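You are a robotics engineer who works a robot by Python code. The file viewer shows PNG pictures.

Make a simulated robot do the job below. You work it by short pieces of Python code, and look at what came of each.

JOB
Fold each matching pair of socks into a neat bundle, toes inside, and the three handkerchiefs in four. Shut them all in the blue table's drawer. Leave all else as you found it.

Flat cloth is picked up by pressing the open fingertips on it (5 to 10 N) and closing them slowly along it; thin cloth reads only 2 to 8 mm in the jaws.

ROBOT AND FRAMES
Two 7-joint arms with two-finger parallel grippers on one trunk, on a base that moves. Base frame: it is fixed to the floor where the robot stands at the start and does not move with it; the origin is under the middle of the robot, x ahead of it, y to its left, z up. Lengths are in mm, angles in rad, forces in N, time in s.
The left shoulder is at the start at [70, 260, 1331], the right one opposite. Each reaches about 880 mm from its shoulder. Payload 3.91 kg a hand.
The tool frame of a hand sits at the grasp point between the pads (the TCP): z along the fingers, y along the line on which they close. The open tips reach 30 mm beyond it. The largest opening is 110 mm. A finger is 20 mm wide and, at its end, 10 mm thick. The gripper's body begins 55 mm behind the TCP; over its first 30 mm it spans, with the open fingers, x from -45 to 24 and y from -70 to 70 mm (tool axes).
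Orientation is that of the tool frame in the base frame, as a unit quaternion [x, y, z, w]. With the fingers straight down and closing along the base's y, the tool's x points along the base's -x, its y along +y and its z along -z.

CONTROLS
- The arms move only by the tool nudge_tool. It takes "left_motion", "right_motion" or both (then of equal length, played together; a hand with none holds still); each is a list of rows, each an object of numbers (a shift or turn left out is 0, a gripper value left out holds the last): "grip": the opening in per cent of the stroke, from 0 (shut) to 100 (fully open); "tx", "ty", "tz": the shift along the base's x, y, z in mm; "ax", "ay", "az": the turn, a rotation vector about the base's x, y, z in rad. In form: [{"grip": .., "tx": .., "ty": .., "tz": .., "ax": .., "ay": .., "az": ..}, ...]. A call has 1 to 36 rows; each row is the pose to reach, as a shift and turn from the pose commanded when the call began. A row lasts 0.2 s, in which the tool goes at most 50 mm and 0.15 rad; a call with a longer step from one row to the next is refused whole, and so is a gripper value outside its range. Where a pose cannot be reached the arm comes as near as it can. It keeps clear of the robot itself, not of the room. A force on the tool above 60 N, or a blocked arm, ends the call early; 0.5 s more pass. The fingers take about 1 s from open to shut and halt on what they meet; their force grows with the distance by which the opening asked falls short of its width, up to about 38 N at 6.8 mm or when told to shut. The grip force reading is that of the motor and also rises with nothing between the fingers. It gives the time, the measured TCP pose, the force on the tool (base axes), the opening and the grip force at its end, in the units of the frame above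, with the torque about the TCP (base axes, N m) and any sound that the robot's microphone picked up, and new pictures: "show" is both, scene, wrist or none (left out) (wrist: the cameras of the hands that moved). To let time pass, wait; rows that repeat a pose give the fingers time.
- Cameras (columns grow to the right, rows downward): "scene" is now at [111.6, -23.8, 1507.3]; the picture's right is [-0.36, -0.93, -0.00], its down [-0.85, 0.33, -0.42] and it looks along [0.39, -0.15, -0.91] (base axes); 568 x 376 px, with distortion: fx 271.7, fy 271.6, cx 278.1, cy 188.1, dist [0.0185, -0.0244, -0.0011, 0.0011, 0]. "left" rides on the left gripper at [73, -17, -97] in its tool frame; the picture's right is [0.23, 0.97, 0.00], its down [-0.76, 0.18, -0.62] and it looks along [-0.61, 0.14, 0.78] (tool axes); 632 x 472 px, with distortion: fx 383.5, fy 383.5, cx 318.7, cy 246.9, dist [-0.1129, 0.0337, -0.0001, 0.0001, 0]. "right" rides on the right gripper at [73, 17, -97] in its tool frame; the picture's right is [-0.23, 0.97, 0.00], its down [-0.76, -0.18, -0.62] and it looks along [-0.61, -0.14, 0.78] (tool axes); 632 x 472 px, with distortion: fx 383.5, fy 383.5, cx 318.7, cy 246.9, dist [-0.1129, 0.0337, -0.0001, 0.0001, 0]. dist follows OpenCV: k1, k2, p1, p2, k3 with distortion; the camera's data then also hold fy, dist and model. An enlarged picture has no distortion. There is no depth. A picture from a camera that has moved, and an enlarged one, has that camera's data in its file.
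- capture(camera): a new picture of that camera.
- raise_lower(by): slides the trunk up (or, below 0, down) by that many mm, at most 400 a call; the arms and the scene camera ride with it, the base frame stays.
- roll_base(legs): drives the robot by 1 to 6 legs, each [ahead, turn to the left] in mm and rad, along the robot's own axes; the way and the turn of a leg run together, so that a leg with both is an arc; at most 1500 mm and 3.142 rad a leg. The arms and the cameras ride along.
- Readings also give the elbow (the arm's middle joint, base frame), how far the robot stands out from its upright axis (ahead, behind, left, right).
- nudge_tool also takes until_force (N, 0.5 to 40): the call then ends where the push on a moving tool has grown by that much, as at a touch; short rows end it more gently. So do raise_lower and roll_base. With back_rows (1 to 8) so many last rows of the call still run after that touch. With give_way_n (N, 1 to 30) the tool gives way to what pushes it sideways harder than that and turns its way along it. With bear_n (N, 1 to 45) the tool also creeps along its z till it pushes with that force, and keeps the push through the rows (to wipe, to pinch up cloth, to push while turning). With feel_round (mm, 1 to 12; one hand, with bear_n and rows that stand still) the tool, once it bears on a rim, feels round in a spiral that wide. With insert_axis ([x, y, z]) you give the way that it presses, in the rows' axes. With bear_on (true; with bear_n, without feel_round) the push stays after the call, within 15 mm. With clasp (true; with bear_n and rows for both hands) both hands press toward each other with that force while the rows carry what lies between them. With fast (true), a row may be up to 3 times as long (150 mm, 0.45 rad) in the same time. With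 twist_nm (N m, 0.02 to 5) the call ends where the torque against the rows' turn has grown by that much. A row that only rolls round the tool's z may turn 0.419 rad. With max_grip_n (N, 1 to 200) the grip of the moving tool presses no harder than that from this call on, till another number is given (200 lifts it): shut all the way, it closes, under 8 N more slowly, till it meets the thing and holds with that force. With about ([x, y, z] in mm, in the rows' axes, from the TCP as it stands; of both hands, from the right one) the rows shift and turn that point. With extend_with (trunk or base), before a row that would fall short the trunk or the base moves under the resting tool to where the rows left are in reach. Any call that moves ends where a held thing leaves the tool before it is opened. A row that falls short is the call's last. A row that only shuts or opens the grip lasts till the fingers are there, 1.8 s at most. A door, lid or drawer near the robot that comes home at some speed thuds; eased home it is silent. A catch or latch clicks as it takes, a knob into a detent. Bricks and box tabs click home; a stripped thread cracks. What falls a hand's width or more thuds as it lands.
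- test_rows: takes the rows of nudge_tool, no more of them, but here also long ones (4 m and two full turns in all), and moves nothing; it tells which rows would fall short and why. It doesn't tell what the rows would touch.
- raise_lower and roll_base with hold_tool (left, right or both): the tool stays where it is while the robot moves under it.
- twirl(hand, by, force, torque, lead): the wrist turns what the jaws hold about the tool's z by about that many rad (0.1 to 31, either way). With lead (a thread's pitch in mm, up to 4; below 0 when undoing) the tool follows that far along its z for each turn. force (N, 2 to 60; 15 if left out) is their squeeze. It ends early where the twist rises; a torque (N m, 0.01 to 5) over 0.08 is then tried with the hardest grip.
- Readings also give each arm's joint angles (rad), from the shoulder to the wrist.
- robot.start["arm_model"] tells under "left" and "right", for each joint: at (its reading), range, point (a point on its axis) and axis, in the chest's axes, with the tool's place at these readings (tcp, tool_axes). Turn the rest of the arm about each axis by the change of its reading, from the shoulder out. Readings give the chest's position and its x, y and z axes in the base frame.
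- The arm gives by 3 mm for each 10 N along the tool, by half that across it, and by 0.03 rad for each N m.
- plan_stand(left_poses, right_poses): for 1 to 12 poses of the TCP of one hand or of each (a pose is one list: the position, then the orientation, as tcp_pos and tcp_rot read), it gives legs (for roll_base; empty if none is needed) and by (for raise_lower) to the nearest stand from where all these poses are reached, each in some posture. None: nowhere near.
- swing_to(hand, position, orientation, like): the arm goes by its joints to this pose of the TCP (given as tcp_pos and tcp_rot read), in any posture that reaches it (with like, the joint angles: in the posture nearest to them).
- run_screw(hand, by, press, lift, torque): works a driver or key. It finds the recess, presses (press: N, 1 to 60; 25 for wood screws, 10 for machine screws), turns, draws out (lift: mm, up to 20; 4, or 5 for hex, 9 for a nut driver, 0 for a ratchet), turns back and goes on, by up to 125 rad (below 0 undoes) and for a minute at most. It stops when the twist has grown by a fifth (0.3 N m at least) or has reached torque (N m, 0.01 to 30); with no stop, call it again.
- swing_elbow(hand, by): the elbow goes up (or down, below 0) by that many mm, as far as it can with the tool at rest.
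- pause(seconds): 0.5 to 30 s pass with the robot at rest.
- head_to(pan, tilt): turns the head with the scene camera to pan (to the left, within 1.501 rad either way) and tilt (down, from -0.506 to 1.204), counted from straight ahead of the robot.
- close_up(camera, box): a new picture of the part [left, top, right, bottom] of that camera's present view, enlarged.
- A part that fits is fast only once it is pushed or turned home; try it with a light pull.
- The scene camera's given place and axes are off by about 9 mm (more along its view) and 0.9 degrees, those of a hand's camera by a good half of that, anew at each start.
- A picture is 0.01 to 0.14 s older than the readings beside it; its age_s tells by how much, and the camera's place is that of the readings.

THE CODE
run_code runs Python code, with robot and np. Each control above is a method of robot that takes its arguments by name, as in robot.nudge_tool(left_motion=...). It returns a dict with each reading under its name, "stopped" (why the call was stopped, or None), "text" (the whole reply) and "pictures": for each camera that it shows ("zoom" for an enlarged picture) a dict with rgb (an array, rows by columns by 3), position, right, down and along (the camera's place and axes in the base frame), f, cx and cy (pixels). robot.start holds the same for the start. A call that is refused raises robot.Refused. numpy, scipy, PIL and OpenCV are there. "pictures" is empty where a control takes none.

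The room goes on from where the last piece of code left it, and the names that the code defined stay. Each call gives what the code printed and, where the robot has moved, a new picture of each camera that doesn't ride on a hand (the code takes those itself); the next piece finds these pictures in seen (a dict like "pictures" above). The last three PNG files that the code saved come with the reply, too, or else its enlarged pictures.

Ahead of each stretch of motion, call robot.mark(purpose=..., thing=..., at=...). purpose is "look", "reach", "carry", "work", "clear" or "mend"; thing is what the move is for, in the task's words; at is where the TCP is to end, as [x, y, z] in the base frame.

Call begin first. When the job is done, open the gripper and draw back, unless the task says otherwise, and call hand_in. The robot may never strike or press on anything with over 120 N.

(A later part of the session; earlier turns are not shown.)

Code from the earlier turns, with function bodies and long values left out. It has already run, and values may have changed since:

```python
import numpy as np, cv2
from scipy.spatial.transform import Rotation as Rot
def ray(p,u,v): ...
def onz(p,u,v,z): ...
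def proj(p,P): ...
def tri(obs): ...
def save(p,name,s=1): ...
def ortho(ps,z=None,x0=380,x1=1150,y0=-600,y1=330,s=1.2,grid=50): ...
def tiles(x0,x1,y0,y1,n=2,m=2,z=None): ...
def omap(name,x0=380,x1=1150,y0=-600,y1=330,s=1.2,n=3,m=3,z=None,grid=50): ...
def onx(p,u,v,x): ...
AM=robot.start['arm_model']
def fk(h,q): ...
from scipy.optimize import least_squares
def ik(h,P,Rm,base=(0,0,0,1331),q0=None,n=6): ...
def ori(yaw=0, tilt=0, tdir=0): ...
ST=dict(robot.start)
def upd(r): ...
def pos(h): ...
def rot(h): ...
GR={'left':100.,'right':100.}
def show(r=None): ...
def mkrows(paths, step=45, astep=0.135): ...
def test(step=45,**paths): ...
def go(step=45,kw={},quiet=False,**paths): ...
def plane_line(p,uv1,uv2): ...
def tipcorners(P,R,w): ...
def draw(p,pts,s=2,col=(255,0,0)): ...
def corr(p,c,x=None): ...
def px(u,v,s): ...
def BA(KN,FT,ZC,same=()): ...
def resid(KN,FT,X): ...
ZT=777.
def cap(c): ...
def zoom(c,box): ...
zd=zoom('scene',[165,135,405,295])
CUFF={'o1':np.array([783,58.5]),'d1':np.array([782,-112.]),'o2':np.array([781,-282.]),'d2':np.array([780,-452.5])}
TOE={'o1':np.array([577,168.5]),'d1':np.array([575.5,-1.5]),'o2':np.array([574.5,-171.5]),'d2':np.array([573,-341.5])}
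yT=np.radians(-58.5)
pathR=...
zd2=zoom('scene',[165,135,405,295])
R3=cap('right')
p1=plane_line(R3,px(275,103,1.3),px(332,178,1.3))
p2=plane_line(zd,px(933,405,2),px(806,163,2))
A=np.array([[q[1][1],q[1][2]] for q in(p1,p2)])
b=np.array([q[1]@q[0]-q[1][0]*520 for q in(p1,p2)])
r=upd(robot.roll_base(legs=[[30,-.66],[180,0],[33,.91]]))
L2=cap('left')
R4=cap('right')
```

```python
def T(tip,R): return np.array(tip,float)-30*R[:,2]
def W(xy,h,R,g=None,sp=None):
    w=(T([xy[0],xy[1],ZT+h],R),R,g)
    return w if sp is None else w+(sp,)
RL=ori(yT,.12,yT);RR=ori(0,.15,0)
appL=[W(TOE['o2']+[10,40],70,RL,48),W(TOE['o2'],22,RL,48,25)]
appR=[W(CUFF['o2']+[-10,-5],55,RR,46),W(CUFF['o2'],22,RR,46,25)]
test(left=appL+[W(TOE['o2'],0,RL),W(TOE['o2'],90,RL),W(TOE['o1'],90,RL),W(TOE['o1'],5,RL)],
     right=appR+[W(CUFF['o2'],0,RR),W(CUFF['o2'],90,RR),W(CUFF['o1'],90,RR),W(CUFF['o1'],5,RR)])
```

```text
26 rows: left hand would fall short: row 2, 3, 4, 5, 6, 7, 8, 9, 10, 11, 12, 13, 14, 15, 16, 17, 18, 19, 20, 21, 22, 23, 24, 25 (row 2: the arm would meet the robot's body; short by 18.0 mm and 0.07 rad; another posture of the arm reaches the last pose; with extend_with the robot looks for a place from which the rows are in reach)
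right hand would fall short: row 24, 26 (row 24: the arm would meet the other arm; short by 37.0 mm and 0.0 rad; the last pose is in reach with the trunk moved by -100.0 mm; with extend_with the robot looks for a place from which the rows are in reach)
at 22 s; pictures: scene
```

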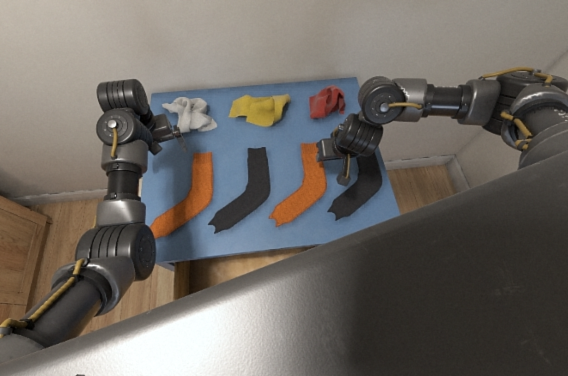

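```python
def base():
    b=ST['robot x, y, heading'];c=ST['chest position'];ax=ST['chest axes'][0]
    return (c[0],c[1],np.arctan2(ax[1],ax[0]),c[2])
def sols(h,P,Rm,b=None,n=24,seed=1):
    b=base() if b is None else b
    Rb=Rot.from_rotvec([0,0,b[2]]).as_matrix();Pc=Rb.T@(np.array(P,float)-[b[0],b[1],b[3]]);Rc=Rb.T@Rm
    rg=np.array(AM[h]['range']);mid=rg.mean(1);hw=(rg[:,1]-rg[:,0])/2;rs=np.random.RandomState(seed);out=[]
    def f(q):
        p,R,_,_=fk(h,q);return np.r_[(p-Pc),200*Rot.from_matrix(R@Rc.T).as_rotvec()]
    for k in range(n):
        o=least_squares(f,mid+hw*rs.uniform(-.8,.8,7),bounds=(rg[:,0]+.02,rg[:,1]-.02),max_nfev=40)
        if o.cost<.5: out.append(o.x)
    return sorted(out,key=lambda q:q[1])
def fkw(h,q,b=None):
    b=base() if b is None else b
    Rb=Rot.from_rotvec([0,0,b[2]]).as_matrix();p,R,pts,_=fk(h,q);o=np.array([b[0],b[1],b[3]])
    return Rb@p+o,Rb@R,pts@Rb.T+o
def pq(q): return np.round(q,2).tolist()
for nm,w in [('pre',W(TOE['o2']+[0,20],70,RL)),('grasp',W(TOE['o2'],0,RL)),('up',W(TOE['o2'],90,RL)),('up1',W(TOE['o1'],90,RL)),('end',W(TOE['o1'],5,RL))]:
    print(nm)
    for q in sols('left',w[0],w[1],n=14): print('  ',pq(q),fk('left',q)[2][3])
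```

```text
pre
   [0.13, -0.31, -0.7, 1.63, -0.33, -1.84, -0.21] [ 140.   125.5 -347.8]
   [0.21, -0.24, -0.94, 1.63, 0.27, -1.84, -0.55] [ 164.4  147.6 -349.9]
   [1.19, -0.23, -1.82, 1.5, -1.27, -0.42, 2.01] [ 402.5  146.2 -143. ]
   [1.08, -0.2, -1.67, 1.47, -1.4, -0.52, 1.94] [ 389.9  153.1 -173.7]
   [1.05, -0.2, -1.63, 1.46, -1.44, -0.56, 1.92] [ 385.5  154.2 -182.3]
grasp
   [0.41, -0.3, -0.79, 1.16, -1.38, -1.43, 0.96] [ 230.7  128.7 -317.6]
   [0.17, -0.27, -0.84, 1.41, -0.1, -1.61, -0.28] [ 150.3  137.6 -350.1]
   [0.17, -0.27, -0.86, 1.41, -0.03, -1.61, -0.34] [ 149.5  137.4 -350.2]
   [0.67, -0.24, -1.23, 1.15, -1.41, -1.01, 1.38] [ 301.5  143.1 -276.9]
   [0.7, -0.23, -1.29, 1.16, -1.39, -0.96, 1.41] [ 308.7  143.8 -271.1]
up
   [1.22, -0.28, -1.79, 1.49, -1.31, -0.39, 2.05] [ 400.7  126.7 -129.5]
   [1.18, -0.27, -1.74, 1.48, -1.36, -0.43, 2.03] [ 397.   129.4 -141.3]
   [1.12, -0.26, -1.67, 1.46, -1.43, -0.48, 2.0] [ 390.7  132.1 -157.3]
up1
   [1.46, 0.56, -2.09, 1.94, -0.93, -0.3, 1.61] [401.7 436.9 -53.3]
   [1.04, 0.62, -1.4, 1.89, -1.43, -0.45, 1.49] [ 352.8  456.1 -160.4]
   [1.04, 0.62, -1.41, 1.89, -1.43, -0.45, 1.49] [ 353.   456.1 -160. ]
   [1.1, 0.63, -1.49, 1.9, -1.36, -0.42, 1.5] [ 359.4  457.4 -146.4]
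end
   [1.31, 0.49, -2.19, 1.73, -0.74, -0.32, 1.47] [ 400.   415.2 -105.4]
   [0.67, 0.54, -1.04, 1.63, -1.44, -0.69, 1.1] [ 293.5  430.4 -255.3]
   [0.7, 0.55, -1.08, 1.63, -1.41, -0.67, 1.12] [ 297.6  433.3 -249.6]
   [0.7, 0.55, -1.09, 1.63, -1.41, -0.67, 1.12] [ 298.6  433.9 -248.3]
   [0.73, 0.56, -1.14, 1.64, -1.38, -0.65, 1.13] [ 302.9  436.4 -242.4]
   [1.03, 0.59, -1.67, 1.69, -1.07, -0.46, 1.29] [ 352.2  444.6 -174.3]
at 22 s; pictures: none, as the robot has not moved
```

```python
def one(h,w,n=330):
    v=Rot.from_matrix(w[1]@rot(h).T).as_rotvec();d=w[0]-pos(h)
    r=robot.test_rows(**{h+'_motion':[dict(tx=d[0],ty=d[1],tz=d[2],ax=v[0],ay=v[1],az=v[2])]})
    return r['text'].replace('with extend_with the robot looks for a place from which the rows are in reach','').replace(' (1 is at the shoulder)','').split('\nat ')[0][:n]
for tl_ in (.12,.3,.5):
    for hh in (0,90):
        print(tl_,hh,one('left',W(TOE['o2'],hh,ori(yT,tl_,yT))))
for tl_ in (.15,.3,.45):
    for hh in (0,90):
        print('R',tl_,hh,one('right',W(CUFF['o1'],hh,ori(0,tl_,0))))
def pose(w): return list(map(float,w[0]))+Rot.from_matrix(w[1]).as_quat().tolist()
for tl_ in (.12,.3,.5):
  for a,b in (('o2','o1'),('d2','d1')):
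    r=robot.plan_stand(left_poses=[pose(W(TOE[s],hh,ori(yT,tl_,yT))) for s in(a,b) for hh in(0,90)],right_poses=[pose(W(CUFF[s],hh,ori(0,.3,0))) for s in(a,b) for hh in(0,90)])
    print(tl_,a,r['legs'],r['by'])
```

```text
0.12 0 left hand would fall short: row 1 (row 1: the arm would meet the robot's body; short by 301.0 mm and 1.012 rad; another posture of the arm reaches the last pose; )
0.12 90 left hand would fall short: row 1 (row 1: the arm would meet the robot's body; short by 313.0 mm and 1.082 rad; another posture of the arm reaches the last pose; )
0.3 0 left hand would fall short: row 1 (row 1: the arm would meet the robot's body; short by 295.0 mm and 1.012 rad; another posture of the arm reaches the last pose; )
0.3 90 left hand would fall short: row 1 (row 1: the arm would meet the robot's body; short by 304.0 mm and 1.082 rad; another posture of the arm reaches the last pose; )
0.5 0 left hand would fall short: row 1 (row 1: the arm would meet the robot's body; short by 294.0 mm and 1.065 rad; another posture of the arm reaches the last pose; )
0.5 90 left hand would fall short: row 1 (row 1: the arm would meet the robot's body; short by 304.0 mm and 1.152 rad; another posture of the arm reaches the last pose; )
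R 0.15 0 right hand would fall short: row 1 (row 1: the arm would meet the robot's body; short by 27.0 mm and 0.017 rad; the last pose is in reach with the trunk moved by -100.0 mm; )
R 0.15 90 every row is in reach
R 0.3 0 right hand would fall short: row 1 (row 1: the arm would meet the robot's body; short by 11.0 mm and 0.0 rad; the last pose is in reach with the trunk moved by -100.0 mm; )
R 0.3 90 every row is in reach
R 0.45 0 every row is in reach
R 0.45 90 every row is in reach
0.12 o2 [[0.0, -1.571], [75.0, 0.0], [0.0, 1.833]] -100.0
0.12 d2 [[0.0, 1.107], [-167.7, 0.0], [0.0, -1.107]] -300.0
0.3 o2 [[0.0, 0.262]] -100.0
0.3 d2 [[0.0, 0.785], [-106.1, 0.0], [0.0, -0.785]] -300.0
0.5 o2 [[0.0, -1.571], [-75.0, 0.0], [0.0, 1.571]] -200.0
0.5 d2 [[0.0, -1.571], [75.0, 0.0], [0.0, 1.571]] -100.0
at 22 s; pictures: scene
```

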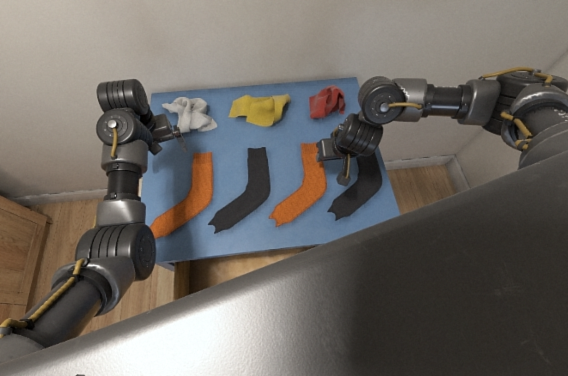

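```python
RL=ori(yT,.25,yT);RR=ori(0,.28,0)
for hh in (8,25,40,55): print(hh,one('right',W(CUFF['o1'],hh,RR)))
for hh in (110,130): print(hh,one('left',W(TOE['o2'],hh,RL)),one('left',W(TOE['o1'],hh,RL)))
w=W(TOE['o2']+[-5,15],75,RL)
b=base()[:3]+(1300,)
ss=sols('left',w[0],w[1],b=b,n=30)
for q in ss: print(pq(q),fk('left',q)[2][3])
def jpath(h,q1,b=None):
    q0=np.array(ST[h+'_joint angles'])
    for a in np.linspace(0,1,9):
        p,R,pts=fkw(h,q0+(np.array(q1)-q0)*a,b);print(round(a,2),p+30*R[:,2],pq(R[:,2]),'elbow',pts[3])
qq=min(ss,key=lambda q:abs(q[4]+1.2)+abs(q[5]+.45));print(pq(qq));jpath('left',qq,b)
```

```text
8 right hand would fall short: row 1 (row 1: the arm would meet the robot's body; short by 12.0 mm and 0.0 rad; the last pose is in reach with the trunk moved by -100.0 mm; )
25 right hand would fall short: row 1 (row 1: the arm would meet the other arm; short by 12.0 mm and 0.0 rad; the last pose is in reach with the trunk moved by -50.0 mm; )
40 right hand would fall short: row 1 (row 1: the arm would meet the other arm; short by 12.0 mm and 0.0 rad; the last pose is in reach with the trunk moved by -50.0 mm; )
55 right hand would fall short: row 1 (row 1: the arm would meet the other arm; short by 9.0 mm and 0.0 rad; the last pose is in reach with the trunk moved by -50.0 mm; )
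110 left hand would fall short: row 1 (row 1: the arm would meet the robot's body; short by 308.0 mm and 1.082 rad; another posture of the arm reaches the last pose; ) left hand would fall short: row 1 (row 1: the arm would meet the robot's body; short by 156.0 mm and 1.082 rad; another posture of the arm reaches the last pose; )
130 left hand would fall short: row 1 (row 1: the arm would meet the robot's body; short by 313.0 mm and 1.1 rad; another posture of the arm reaches the last pose; ) left hand would fall short: row 1 (row 1: the arm would meet the robot's body; short by 159.0 mm and 1.082 rad; another posture of the arm reaches the last pose; )
[1.62, -0.36, -2.28, 1.78, -0.67, -0.27, 2.36] [416.8 106.1  -2.8]
[0.11, -0.26, -0.81, 1.8, 0.04, -1.84, -0.47] [ 132.3  141.5 -355.1]
[0.2, -0.21, -0.98, 1.79, 0.43, -1.85, -0.66] [ 158.8  157.8 -354.5]
[0.22, -0.2, -1.01, 1.79, 0.5, -1.86, -0.69] [ 164.4  160.1 -353.7]
[1.29, -0.17, -1.86, 1.72, -1.15, -0.45, 2.13] [ 421.   166.5 -109.6]
[0.48, -0.16, -1.39, 1.69, 1.33, -1.98, -1.09] [ 245.3  169.2 -324. ]
[0.46, -0.16, -1.36, 1.7, 1.28, -1.97, -1.06] [ 239.8  169.3 -327. ]
[1.19, -0.14, -1.73, 1.7, -1.28, -0.52, 2.08] [ 411.6  175.4 -141.7]
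[1.15, -0.14, -1.68, 1.69, -1.34, -0.55, 2.05] [ 406.1  177.9 -155.7]
[1.13, -0.14, -1.66, 1.69, -1.35, -0.56, 2.05] [ 404.4  178.5 -159.7]
[1.13, -0.14, -1.66, 1.69, -1.36, -0.56, 2.05] [ 404.1  178.6 -160.2]
[1.08, -0.13, -1.59, 1.68, -1.43, -0.6, 2.02] [ 396.2  180.2 -176.5]
[1.07, -0.13, -1.58, 1.68, -1.43, -0.61, 2.02] [ 395.2  180.3 -178.4]
[1.07, -0.13, -1.58, 1.67, -1.44, -0.61, 2.01] [ 394.9  180.3 -179. ]
[1.07, -0.13, -1.57, 1.67, -1.44, -0.61, 2.01] [ 394.5  180.3 -179.8]
[1.07, -0.13, -1.57, 1.67, -1.44, -0.61, 2.01] [ 394.5  180.3 -179.8]
[1.06, -0.13, -1.57, 1.67, -1.44, -0.62, 2.01] [ 393.9  180.4 -180.8]
[1.29, -0.17, -1.86, 1.72, -1.15, -0.45, 2.13]
0.0 [752.9 146.1 835. ] [-0.0, 0.0, -1.0] elbow [ 446.4  144.1 1004.5]
0.12 [830.9  94.  906.9] [0.32, 0.11, -0.94] elbow [ 470.7  141.5 1025.8]
0.25 [876.2  11.4 979.5] [0.6, 0.07, -0.8] elbow [ 492.   138.7 1048. ]
0.38 [ 879.5  -88.6 1033.8] [0.76, -0.09, -0.65] elbow [ 510.7  136.1 1070.9]
0.5 [ 842.  -185.1 1054.1] [0.77, -0.3, -0.56] elbow [ 526.9  133.9 1094.1]
0.62 [ 775.  -254.6 1034.2] [0.66, -0.48, -0.57] elbow [ 540.9  132.3 1117.5]
0.75 [ 696.3 -277.5  980.7] [0.48, -0.55, -0.68] elbow [ 552.9  131.5 1141.3]
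0.88 [ 623.6 -243.9  911.8] [0.29, -0.46, -0.84] elbow [ 563.   131.6 1165.5]
1.0 [ 569.5 -156.5  852. ] [0.13, -0.21, -0.97] elbow [ 571.5  132.6 1190.4]
at 22 s; pictures: scene
```

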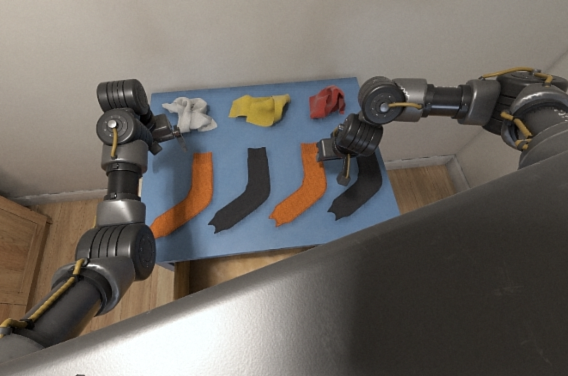

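```python
def short(r): 
    return r['text'].replace('with extend_with the robot looks for a place from which the rows are in reach','').replace(' (1 is at the shoulder)','').split('\nat ')[0]
def test(step=45,**paths):
    rows=mkrows(paths,step);n=len(next(iter(rows.values())))
    if n>36:
        idx=np.unique(np.round(np.linspace(0,n-1,36)).astype(int));rows={h:[v[i] for i in idx] for h,v in rows.items()}
    r=robot.test_rows(**{h+'_motion':v for h,v in rows.items()});print(n,'rows:',short(r)[:700]);return r
for via in ([W([740,110],75,ori(-.1,.5,0),70),W([660,-20],75,ori(-.6,.55,-.5),55)],
            [W([760,120],75,ori(0,.5,-.1),70),W([690,40],75,ori(-.5,.55,-.7),55)],
            [W([740,90],75,ori(-.2,.45,-.3),70),W([660,-30],70,ori(-.7,.5,-.9),55)]):
    test(left=via+[W(TOE['o2']+[5,20],55,RL,48),W(TOE['o2'],22,RL,48,25),W(TOE['o2'],0,RL),W(TOE['o2'],90,RL),W(TOE['o1'],90,RL),W(TOE['o1'],5,RL)])
```

```text
28 rows: every row is in reach
29 rows: every row is in reach
28 rows: every row is in reach
at 22 s; pictures: scene
```

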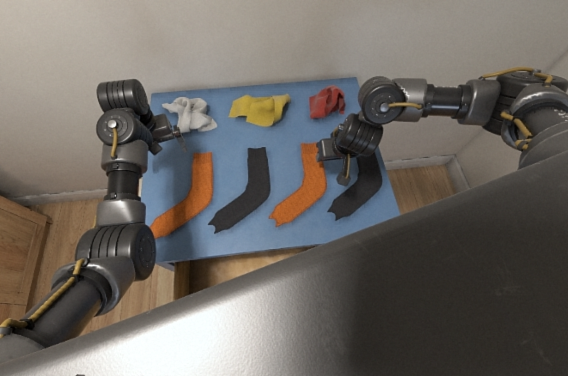

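```python
appL=[W([740,90],75,ori(-.2,.45,-.3),70),W([660,-30],70,ori(-.7,.5,-.9),55),W(TOE['o2']+[5,20],55,RL,48),W(TOE['o2'],22,RL,48,25)]
appR=[W([730,-308],62,RR,48),W([755,-298],58,RR,46),W(CUFF['o2']+[-6,-3],45,RR,46),W(CUFF['o2'],22,RR,46,25)]
for tr_ in (.28,.42):
    R2_=ori(0,tr_,0)
    test(left=appL+[W(TOE['o2'],0,RL),W(TOE['o2'],90,RL),W(TOE['o1'],90,RL),W(TOE['o1'],8,RL)],
     right=appR+[W(CUFF['o2'],0,RR),W(CUFF['o2'],90,RR),W(CUFF['o1'],90,R2_),W(CUFF['o1'],8,R2_)])
```

```text
28 rows: right hand would fall short: row 28 (row 28: the arm would meet the robot's body; short by 15.0 mm and 0.0 rad; the last pose is in reach with the trunk moved by -100.0 mm; )
28 rows: every row is in reach
at 22 s; pictures: scene
```

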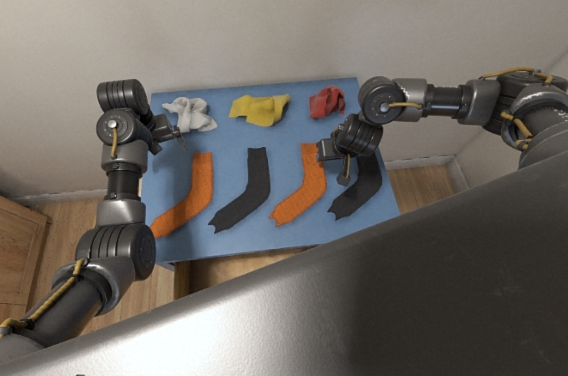

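```python
robot.mark(purpose='reach',thing='orange sock',at=T(np.r_[TOE['o2'],ZT],RL).tolist())
go(left=appL,right=appR)
def wr(h,name,pts=None,s=1.4):
    p=cap(h);save(draw(p,pts,s) if pts is not None else cv2.resize(p['rgb'],None,fx=s,fy=s,interpolation=cv2.INTER_CUBIC),name);return p
def foot(h,xy,R,w,z=None):
    z=ZT+6 if z is None else z
    return np.array([np.r_[xy,z]+R[:,1]*s*w/2 for s in(-1,0,1)])
L3=wr('left','l.png',foot('left',TOE['o2'],RL,48));R5=wr('right','r.png',foot('right',CUFF['o2'],RR,46))
```

```text
left [ 571.  -164.6  827.6] z [0.13, -0.21, -0.97] y [0.85, 0.52, 0.0] F [-0.5  0.2  0.5] w 47.9 gf 0.0 q [0.9, -0.14, -1.61, 1.42, -1.2, -0.72, 1.66]
right [ 773.2 -281.8  827.3] z [0.28, -0.0, -0.96] y [-0.0, 1.0, -0.0] F [ 0.5 -0.5  0.3] w 44.9 gf 0.1 q [0.92, 0.66, -1.39, 1.56, -1.13, -0.73, 2.49]
base [200.3, -130.1, 0.241] chest [201.6, -127.8, 1330.5] t 28.3
at 28 s; pictures: scene, l.png, r.png
```

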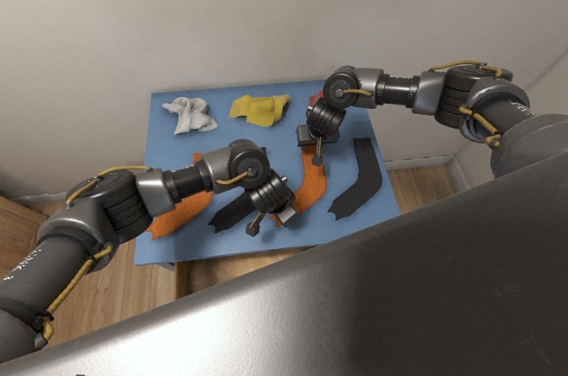

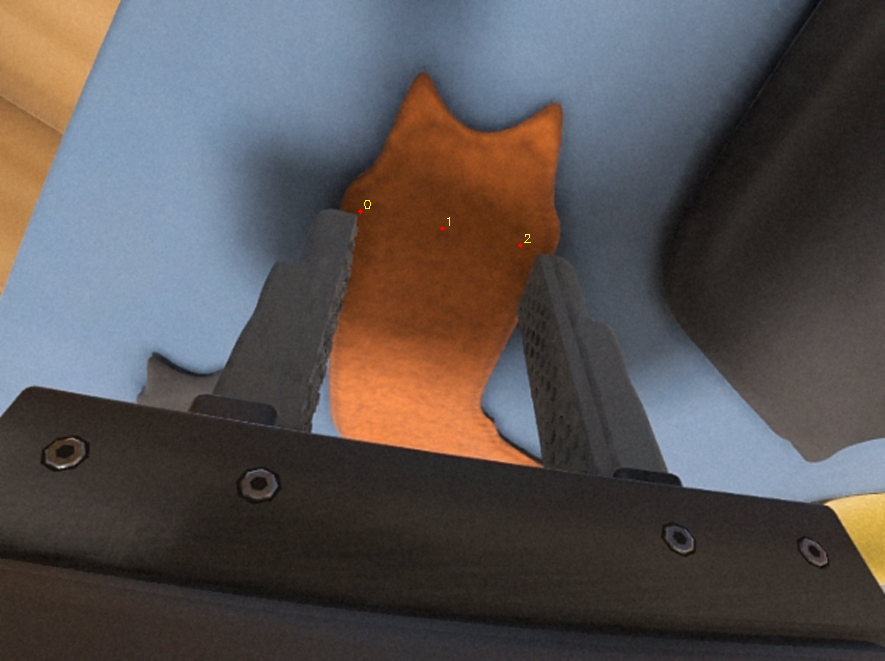

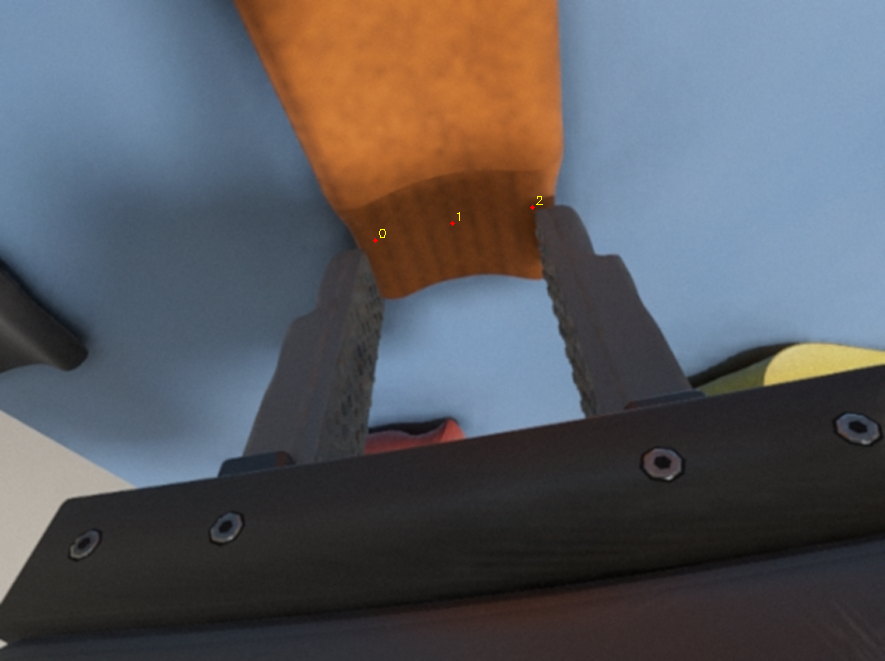

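```python
def press(hands,N=7,n=5):
    rows={h+'_motion':[{'grip':GR[h]}]*n for h in hands}
    r=upd(robot.nudge_tool(**rows,bear_n=N));return r
def pinch(hands,N=7,n0=5,stepmm=7,quiet=False):
    n=int(max(np.ceil((GR[h]*1.1-12)/stepmm) for h in hands));n=max(n,1)
    rows={}
    for h in hands:
        g=list(np.linspace(GR[h],12/1.1,n+1)[1:])
        rows[h+'_motion']=[{'grip':GR[h]}]*n0+[{'grip':float(a)} for a in g]+[{'grip':0}]*2
        GR[h]=0
    r=upd(robot.nudge_tool(**rows,bear_n=N))
    if not quiet: show(r)
    for h in hands: print(h,'tip',pos(h)+30*rot(h)[:,2])
    return r
go(left=[W(TOE['o2']+[-1,2],12,RL)],right=[W(CUFF['o2']+[-4,0],12,RR)],quiet=True)
r=pinch(['left','right'],7,6);print(r['text'][:300])
wr('left','l.png');wr('right','r.png')
zq=zoom('scene',[230,110,370,250]);save(zq,'s.png',1.6)
```

```text
left [ 569.9 -165.5  813.1] z [0.13, -0.22, -0.97] y [0.85, 0.52, -0.0] F [0.8 1.  7.3] w 3.4 gf 37.9 q [0.87, -0.13, -1.62, 1.38, -1.14, -0.72, 1.59]
right [ 770.  -281.5  813.6] z [0.28, 0.0, -0.96] y [0.0, 1.0, 0.0] F [-0.5  0.4  6.8] w 3.7 gf 15.6 q [0.89, 0.66, -1.39, 1.54, -1.06, -0.74, 2.44]
base [200.3, -130.1, 0.241] chest [200.3, -127.5, 1330.5] t 37.9
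left tip [ 573.8 -172.   784.1]
right tip [ 778.5 -281.4  784.8]
t: 37.9
left_tcp_pos: [569.9, -165.5, 813.1]
left_tcp_rot: [0.486, 0.865, -0.063, 0.11]
left_ft_force: [0.8, 1.0, 7.3]
left_mean force: [0.2, 0.32, 6.6]
left_ft_torque: [0.06, -0.04, -0.01]
left_grip_width: 3.4
left_gripper_force: 37.9
left_joint angles: [0.874, -0.133, -1.625, 1.381, -1.141, -0.716
at 38 s; pictures: scene, l.png, r.png, s.png
```

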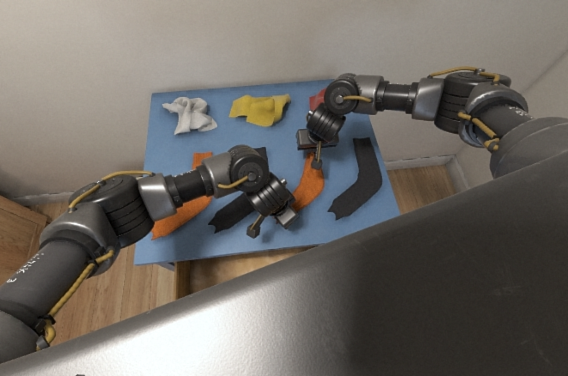

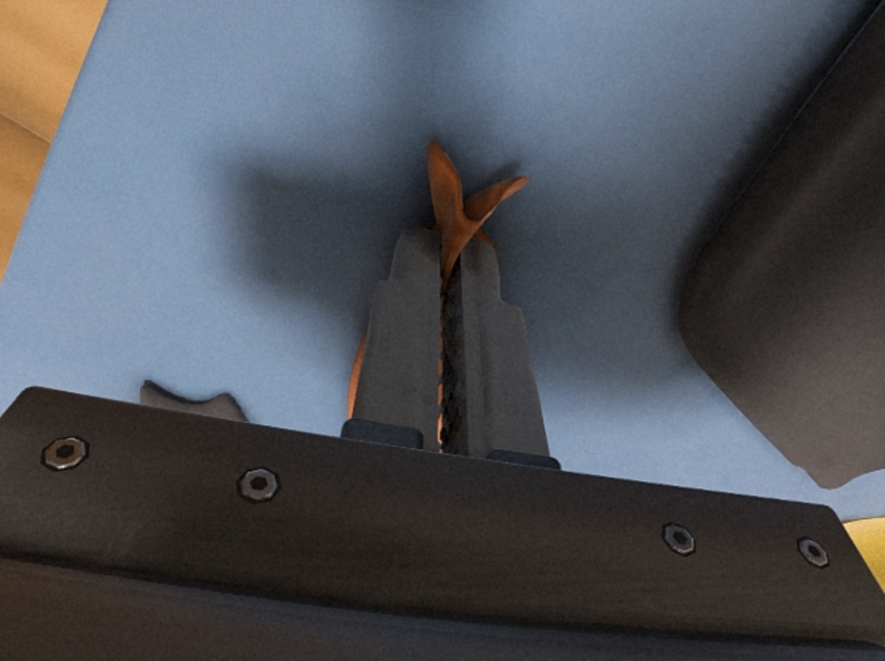

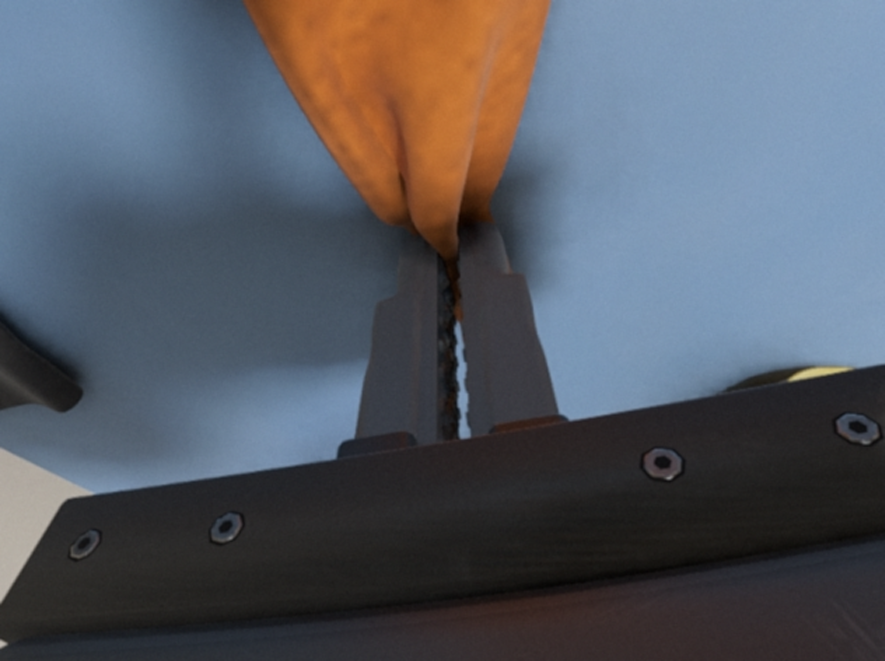

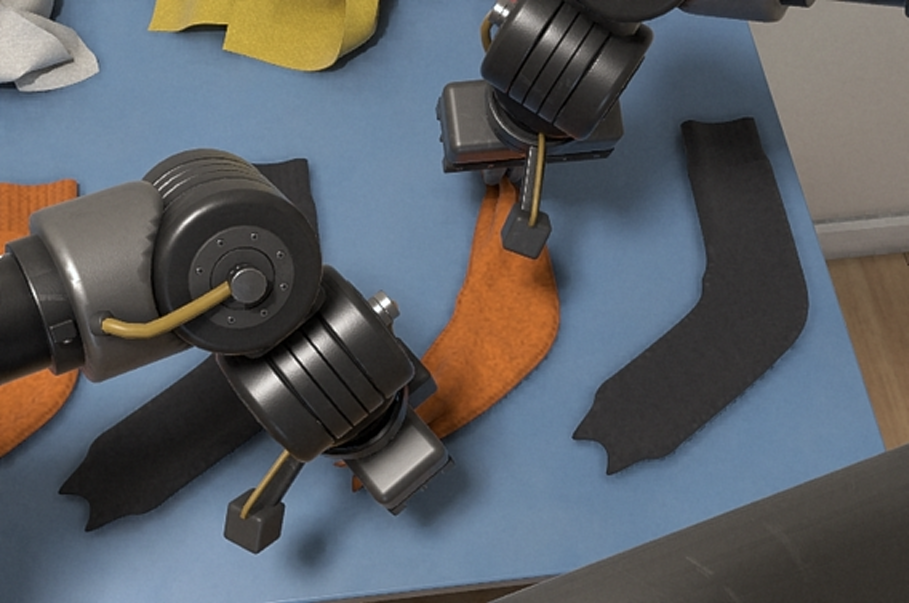

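```python
def tip(h): return pos(h)+30*rot(h)[:,2]
gL=tip('left')[:2].copy();gR=tip('right')[:2].copy()
D=np.array([2.2,340.3])
robot.mark(purpose='carry',thing='orange sock',at=T(np.r_[gL+D,ZT+14],RL).tolist())
go(left=[W(gL,25,RL,0,10),W(gL+[0,15],85,RL,0,22)],right=[W(gR,25,RR,0,10),W(gR+[0,15],85,RR,0,22)])
wr('left','l.png');wr('right','r.png')
zq=zoom('scene',[220,110,360,250]);save(zq,'s.png',1.6)
```

```text
left [ 570.3 -149.5  888.5] z [0.13, -0.2, -0.97] y [0.85, 0.52, 0.0] F [ 0.2 -0.1  0.4] w 3.4 gf 38.3 q [1.08, -0.13, -1.67, 1.62, -1.31, -0.59, 1.95]
right [ 770.1 -266.9  887.2] z [0.27, -0.0, -0.96] y [0.0, 1.0, -0.0] F [-0.2 -0.2 -0.4] w 3.7 gf 15.2 q [1.06, 0.65, -1.42, 1.7, -1.34, -0.68, 2.74]
base [200.3, -130.1, 0.241] chest [201.5, -127.9, 1331.2] t 39.4
at 40 s; pictures: scene, l.png, r.png, s.png
```

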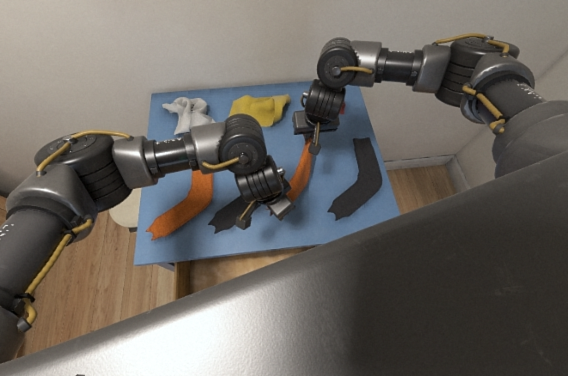

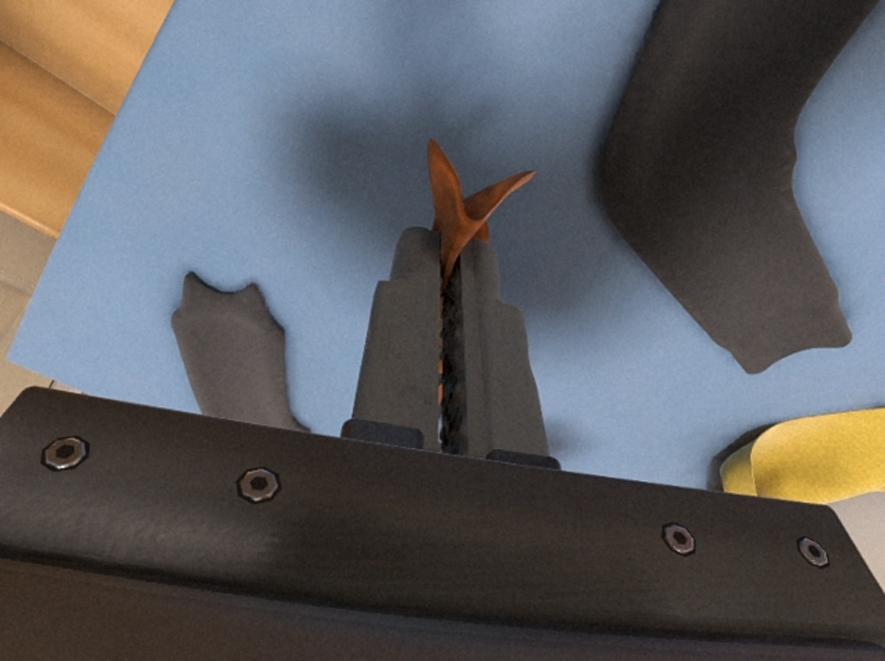

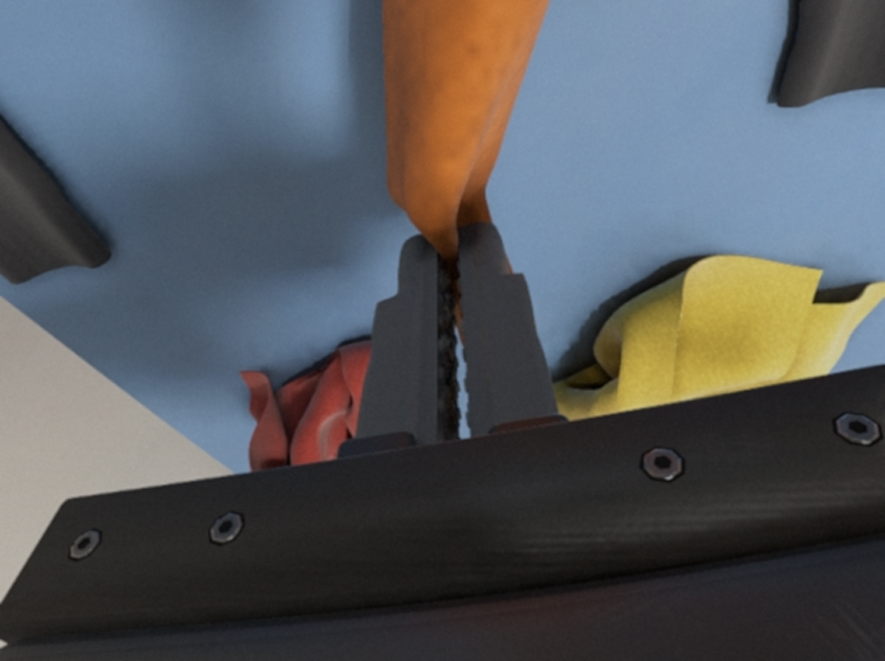

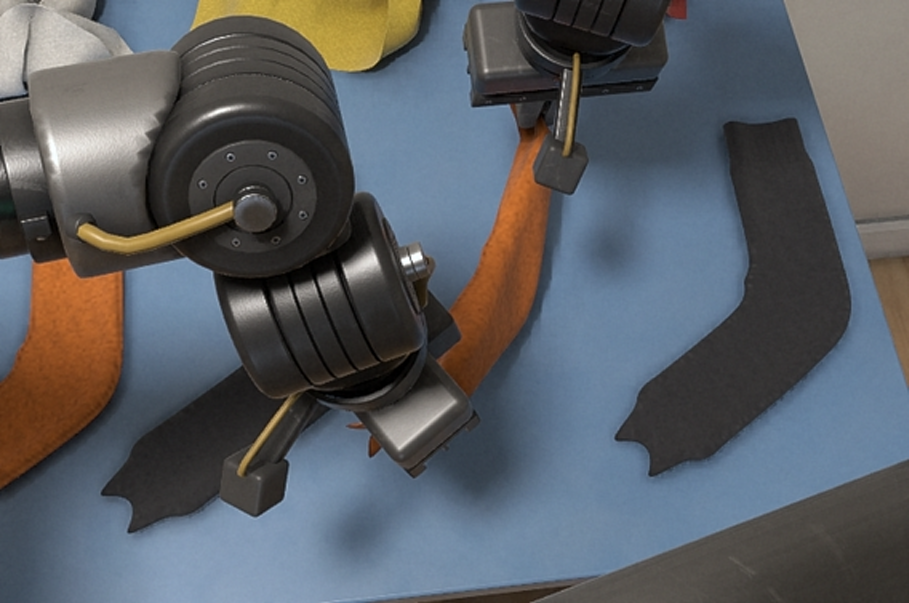

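```python
A_=tip('left');B_=tip('right');ch=(B_-A_)/np.linalg.norm(B_-A_)
heel0=np.array([634,-302.,783]);A0=np.r_[gL,784];B0=np.r_[gR,784];c0=(B0-A0)/np.linalg.norm(B0-A0)
s0=(heel0-A0)@c0;r0=np.linalg.norm(heel0-A0-s0*c0);print('heel s,r',s0,r0)
nrm=np.array([ch[1],-ch[0],0])
for z in (780,790,800,810,820):
    P=onz(zq,*px(529,320,1.6),z);print(z,P,'s',round((P-A_)@ch),'out',round((P-A_)@nrm),'r',round(np.linalg.norm(P-A_-((P-A_)@ch)*ch)))
print(A_,B_,nrm)
```

```text
heel s,r 114.41165116882055 86.28645082841268
780 [ 659.  -251.6  780. ] s 121 out 44 r 90
790 [ 654.3 -249.8  790. ] s 116 out 44 r 82
800 [ 649.6 -248.   800. ] s 111 out 45 r 74
810 [ 644.9 -246.1  810. ] s 106 out 46 r 67
820 [ 640.1 -244.3  820. ] s 101 out 46 r 60
[ 574.2 -155.6  859.4] [ 778.2 -267.   858.3] [-0.5 -0.9  0. ]
at 40 s; pictures: none, as the robot has not moved
```

```python
n2=nrm[:2];RR2=ori(0,.38,0)
pl_=[W(gL+[0,40],118,RL,0,25),W(gL+D+n2*52+[0,-30],118,RL,0,32),W(gL+D+n2*52,104,RL,0,12)]
pr_=[W(gR+[0,40],118,RR,0,25),W(gR+D+n2*52+[0,-30],118,RR2,0,32),W(gR+D+n2*52,104,RR2,0,12)]
fl=[W(gL+D+n2*52,88,RL,0,12),W(gL+D+n2*26,70,RL,0,12),W(gL+D+n2*6,40,RL,0,12),W(gL+D,16,RL,0,10)]
fr=[W(gR+D+n2*52,88,RR2,0,12),W(gR+D+n2*26,70,RR2,0,12),W(gR+D+n2*6,40,RR2,0,12),W(gR+D,16,RR2,0,10)]
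r=test(left=pl_+fl,right=pr_+fr)
if 'every row' in r['text']:
    go(left=pl_,right=pr_)
    wr('left','l.png');wr('right','r.png')
    zq=zoom('scene',[130,110,290,250]);save(zq,'s.png',1.6)
```

```text
25 rows: right hand would fall short: row 5, 6, 7, 8, 9, 10, 11 (row 5: joint 5, 7 at its end; short by 10.0 mm and 0.017 rad; the last pose is in reach with the trunk moved by -100.0 mm; )
at 40 s; pictures: scene
```

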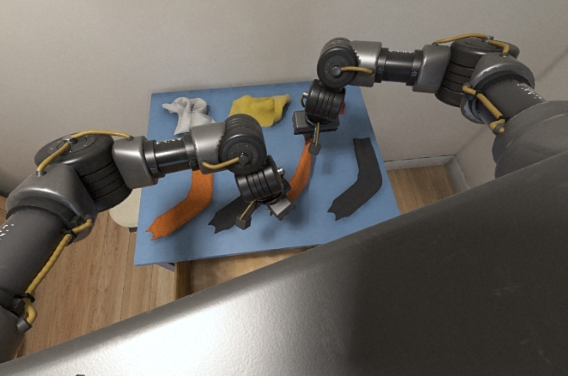

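```python
for tm,ym in ((.45,0),(.45,.15),(.55,.1)):
    RM=ori(ym,tm,0.15);RR2=ori(0,.42,0)
    pr_=[W(gR+[0,40],118,RM,0,25),W(gR+D+n2*52+[0,-30],118,RM,0,32),W(gR+D+n2*52,104,RR2,0,12)]
    fr=[W(gR+D+n2*52,88,RR2,0,12),W(gR+D+n2*26,70,RR2,0,12),W(gR+D+n2*6,40,RR2,0,12),W(gR+D,16,RR2,0,10)]
    r=test(left=pl_+fl,right=pr_+fr)
    if 'every row' in r['text']:
        go(left=pl_,right=pr_)
        wr('left','l.png');wr('right','r.png')
        zq=zoom('scene',[130,110,290,250]);save(zq,'s.png',1.6)
        break
```

```text
25 rows: right hand would fall short: row 6, 7, 8, 9, 10, 11 (row 6: joint 5, 7 at its end; short by 29.0 mm and 0.0 rad; the last pose is in reach with the trunk moved by -100.0 mm; )
25 rows: every row is in reach
left [547.6 128.  910.4] z [0.13, -0.21, -0.97] y [0.85, 0.53, -0.0] F [-0.2 -0.4  0.1] w 3.4 gf 37.4 q [1.26, 0.64, -1.79, 2.1, -1.06, -0.45, 1.64]
right [744.8  13.  908.3] z [0.41, 0.01, -0.91] y [-0.01, 1.0, 0.01] F [ 0.4 -0.5 -0.1] w 3.7 gf 14.9 q [1.18, -0.08, -1.55, 1.18, -1.4, -0.79, 3.0]
base [200.3, -130.1, 0.241] chest [201.8, -128.6, 1330.1] t 43.0
at 43 s; pictures: scene, l.png, r.png, s.png
```

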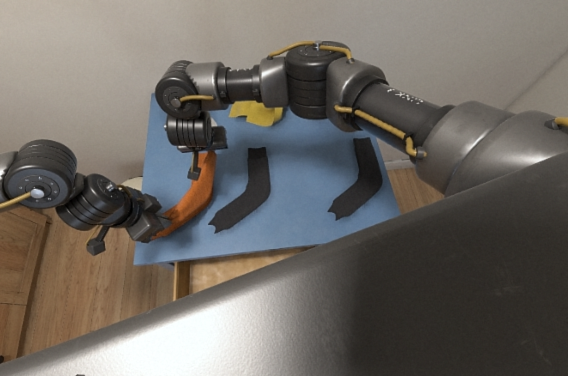

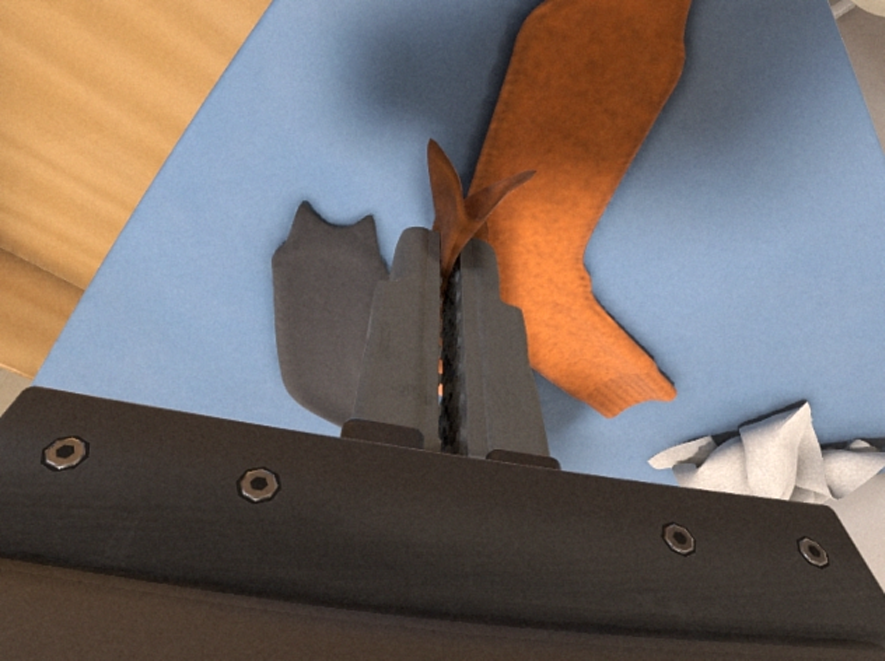

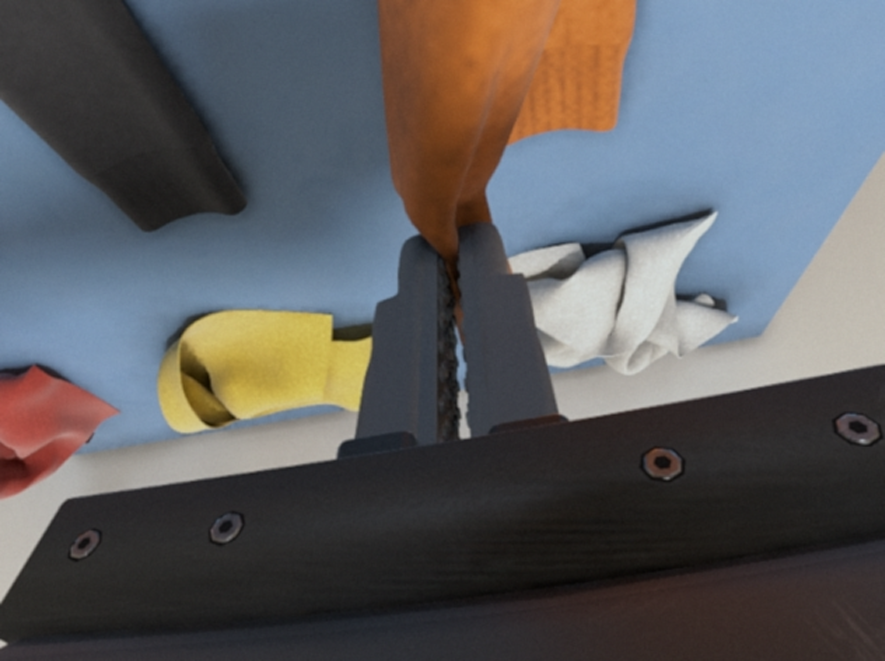

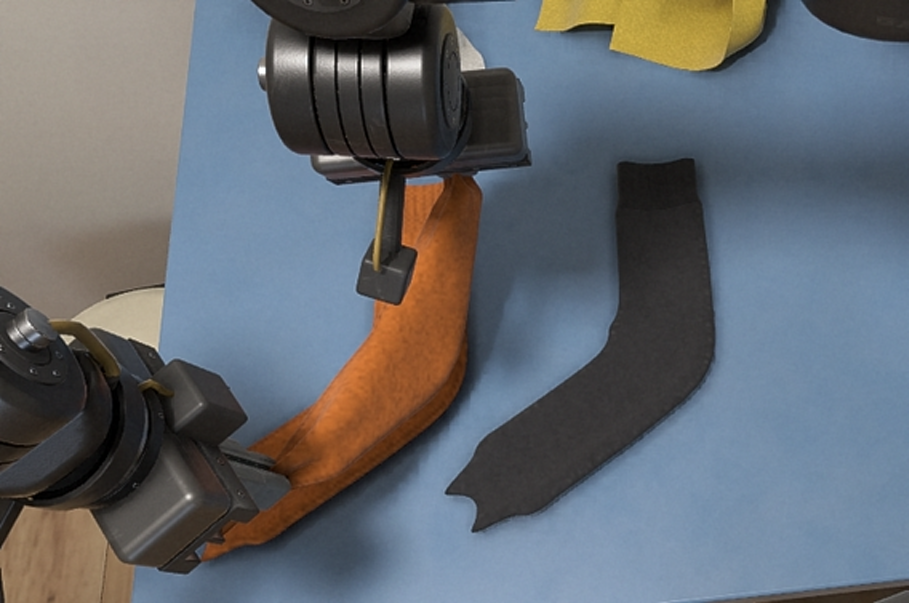

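```python
go(left=fl,right=fr)
wr('left','l.png');wr('right','r.png')
zq=zoom('scene',[130,110,290,250]);save(zq,'s.png',1.6)
```

```text
left [571.4 174.8 822. ] z [0.13, -0.21, -0.97] y [0.85, 0.52, -0.0] F [-0.2 -0.2  0.4] w 3.4 gf 37.9 q [1.09, 0.68, -1.8, 1.78, -0.84, -0.39, 1.23]
right [768.8  59.5 820.8] z [0.41, -0.01, -0.91] y [0.0, 1.0, -0.01] F [ 0.3 -0.5  0.2] w 3.7 gf 15.2 q [1.04, -0.29, -1.58, 0.58, -0.93, -0.73, 2.46]
base [200.3, -130.1, 0.241] chest [201.5, -127.6, 1330.5] t 46.0
at 46 s; pictures: scene, l.png, r.png, s.png
```

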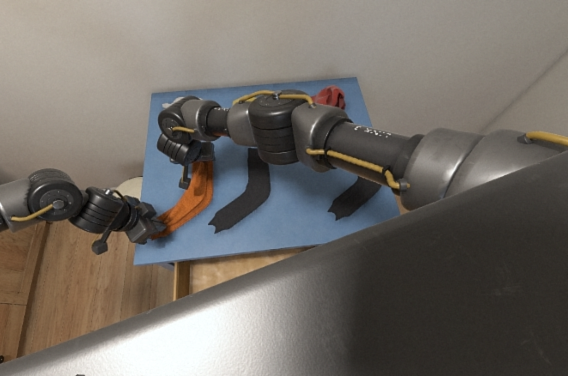

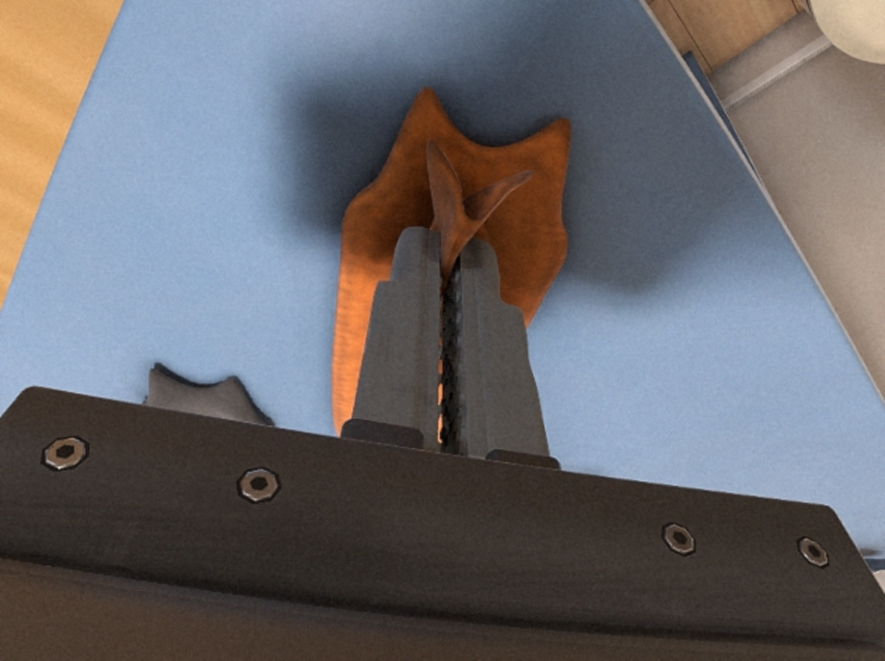

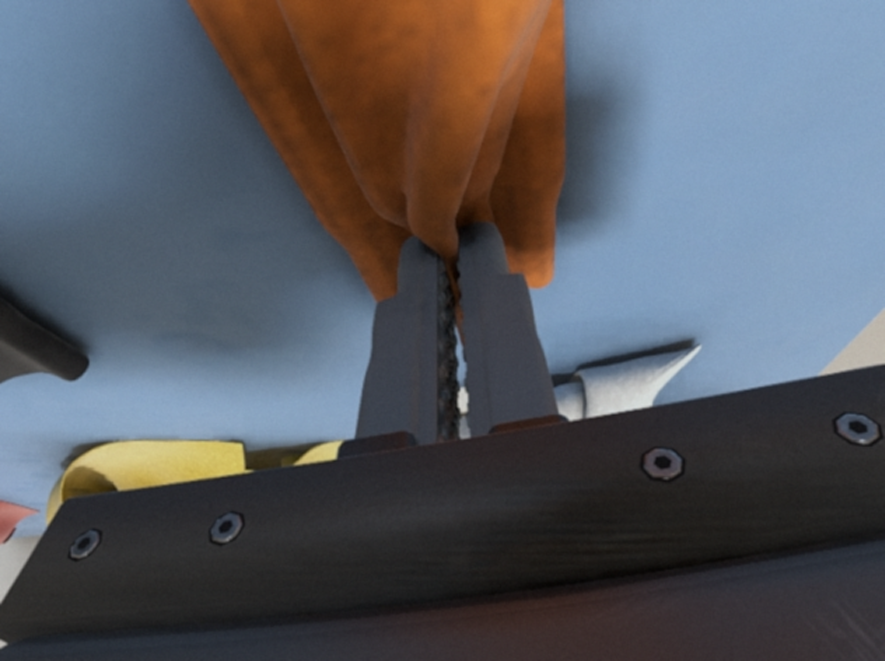

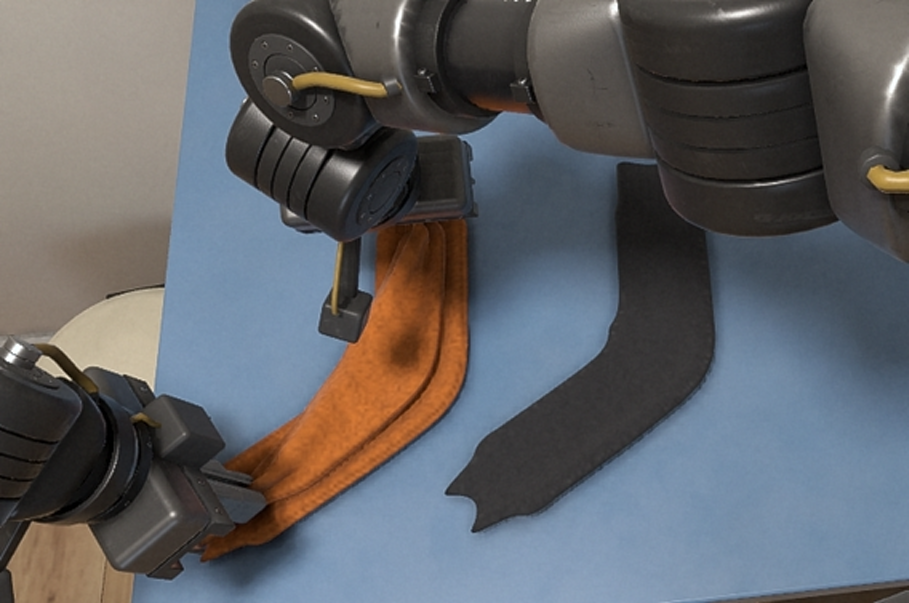

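```python
print(onz(zq,*px(432,378,1.6),790),onz(zq,*px(457,395,1.6),783))
eL=gL+D+[0,-2];eR=gR+D+[-3,-2]
go(left=[W(eL,11.5,RL,0,5),W(eL,11.5,RL,16),W(eL,11.5,RL,28),W(eL,11.5,RL,40),W(eL,12,RL,50)],right=[W(eR,13,RR2,0,5),W(eR,13,RR2,16),W(eR,13,RR2,28),W(eR,13,RR2,40),W(eR,13.5,RR2,48)])
wr('left','l.png');wr('right','r.png')
zq=zoom('scene',[130,110,290,250]);save(zq,'s.png',1.6)
```

```text
[645.6  50.8 790. ] [634.4  35.8 783. ]
left [572.6 172.6 817.9] z [0.13, -0.21, -0.97] y [0.85, 0.52, 0.0] F [-0.3  0.1  0.4] w 50.3 gf 0.0 q [1.09, 0.67, -1.81, 1.76, -0.84, -0.4, 1.23]
right [764.8  57.1 817.7] z [0.41, 0.0, -0.91] y [-0.0, 1.0, -0.0] F [ 0.4 -0.5  0. ] w 47.8 gf 0.0 q [1.04, -0.27, -1.59, 0.63, -0.93, -0.75, 2.48]
base [200.3, -130.1, 0.241] chest [201.5, -127.6, 1330.4] t 62.0
at 62 s; pictures: scene, l.png, r.png, s.png
```

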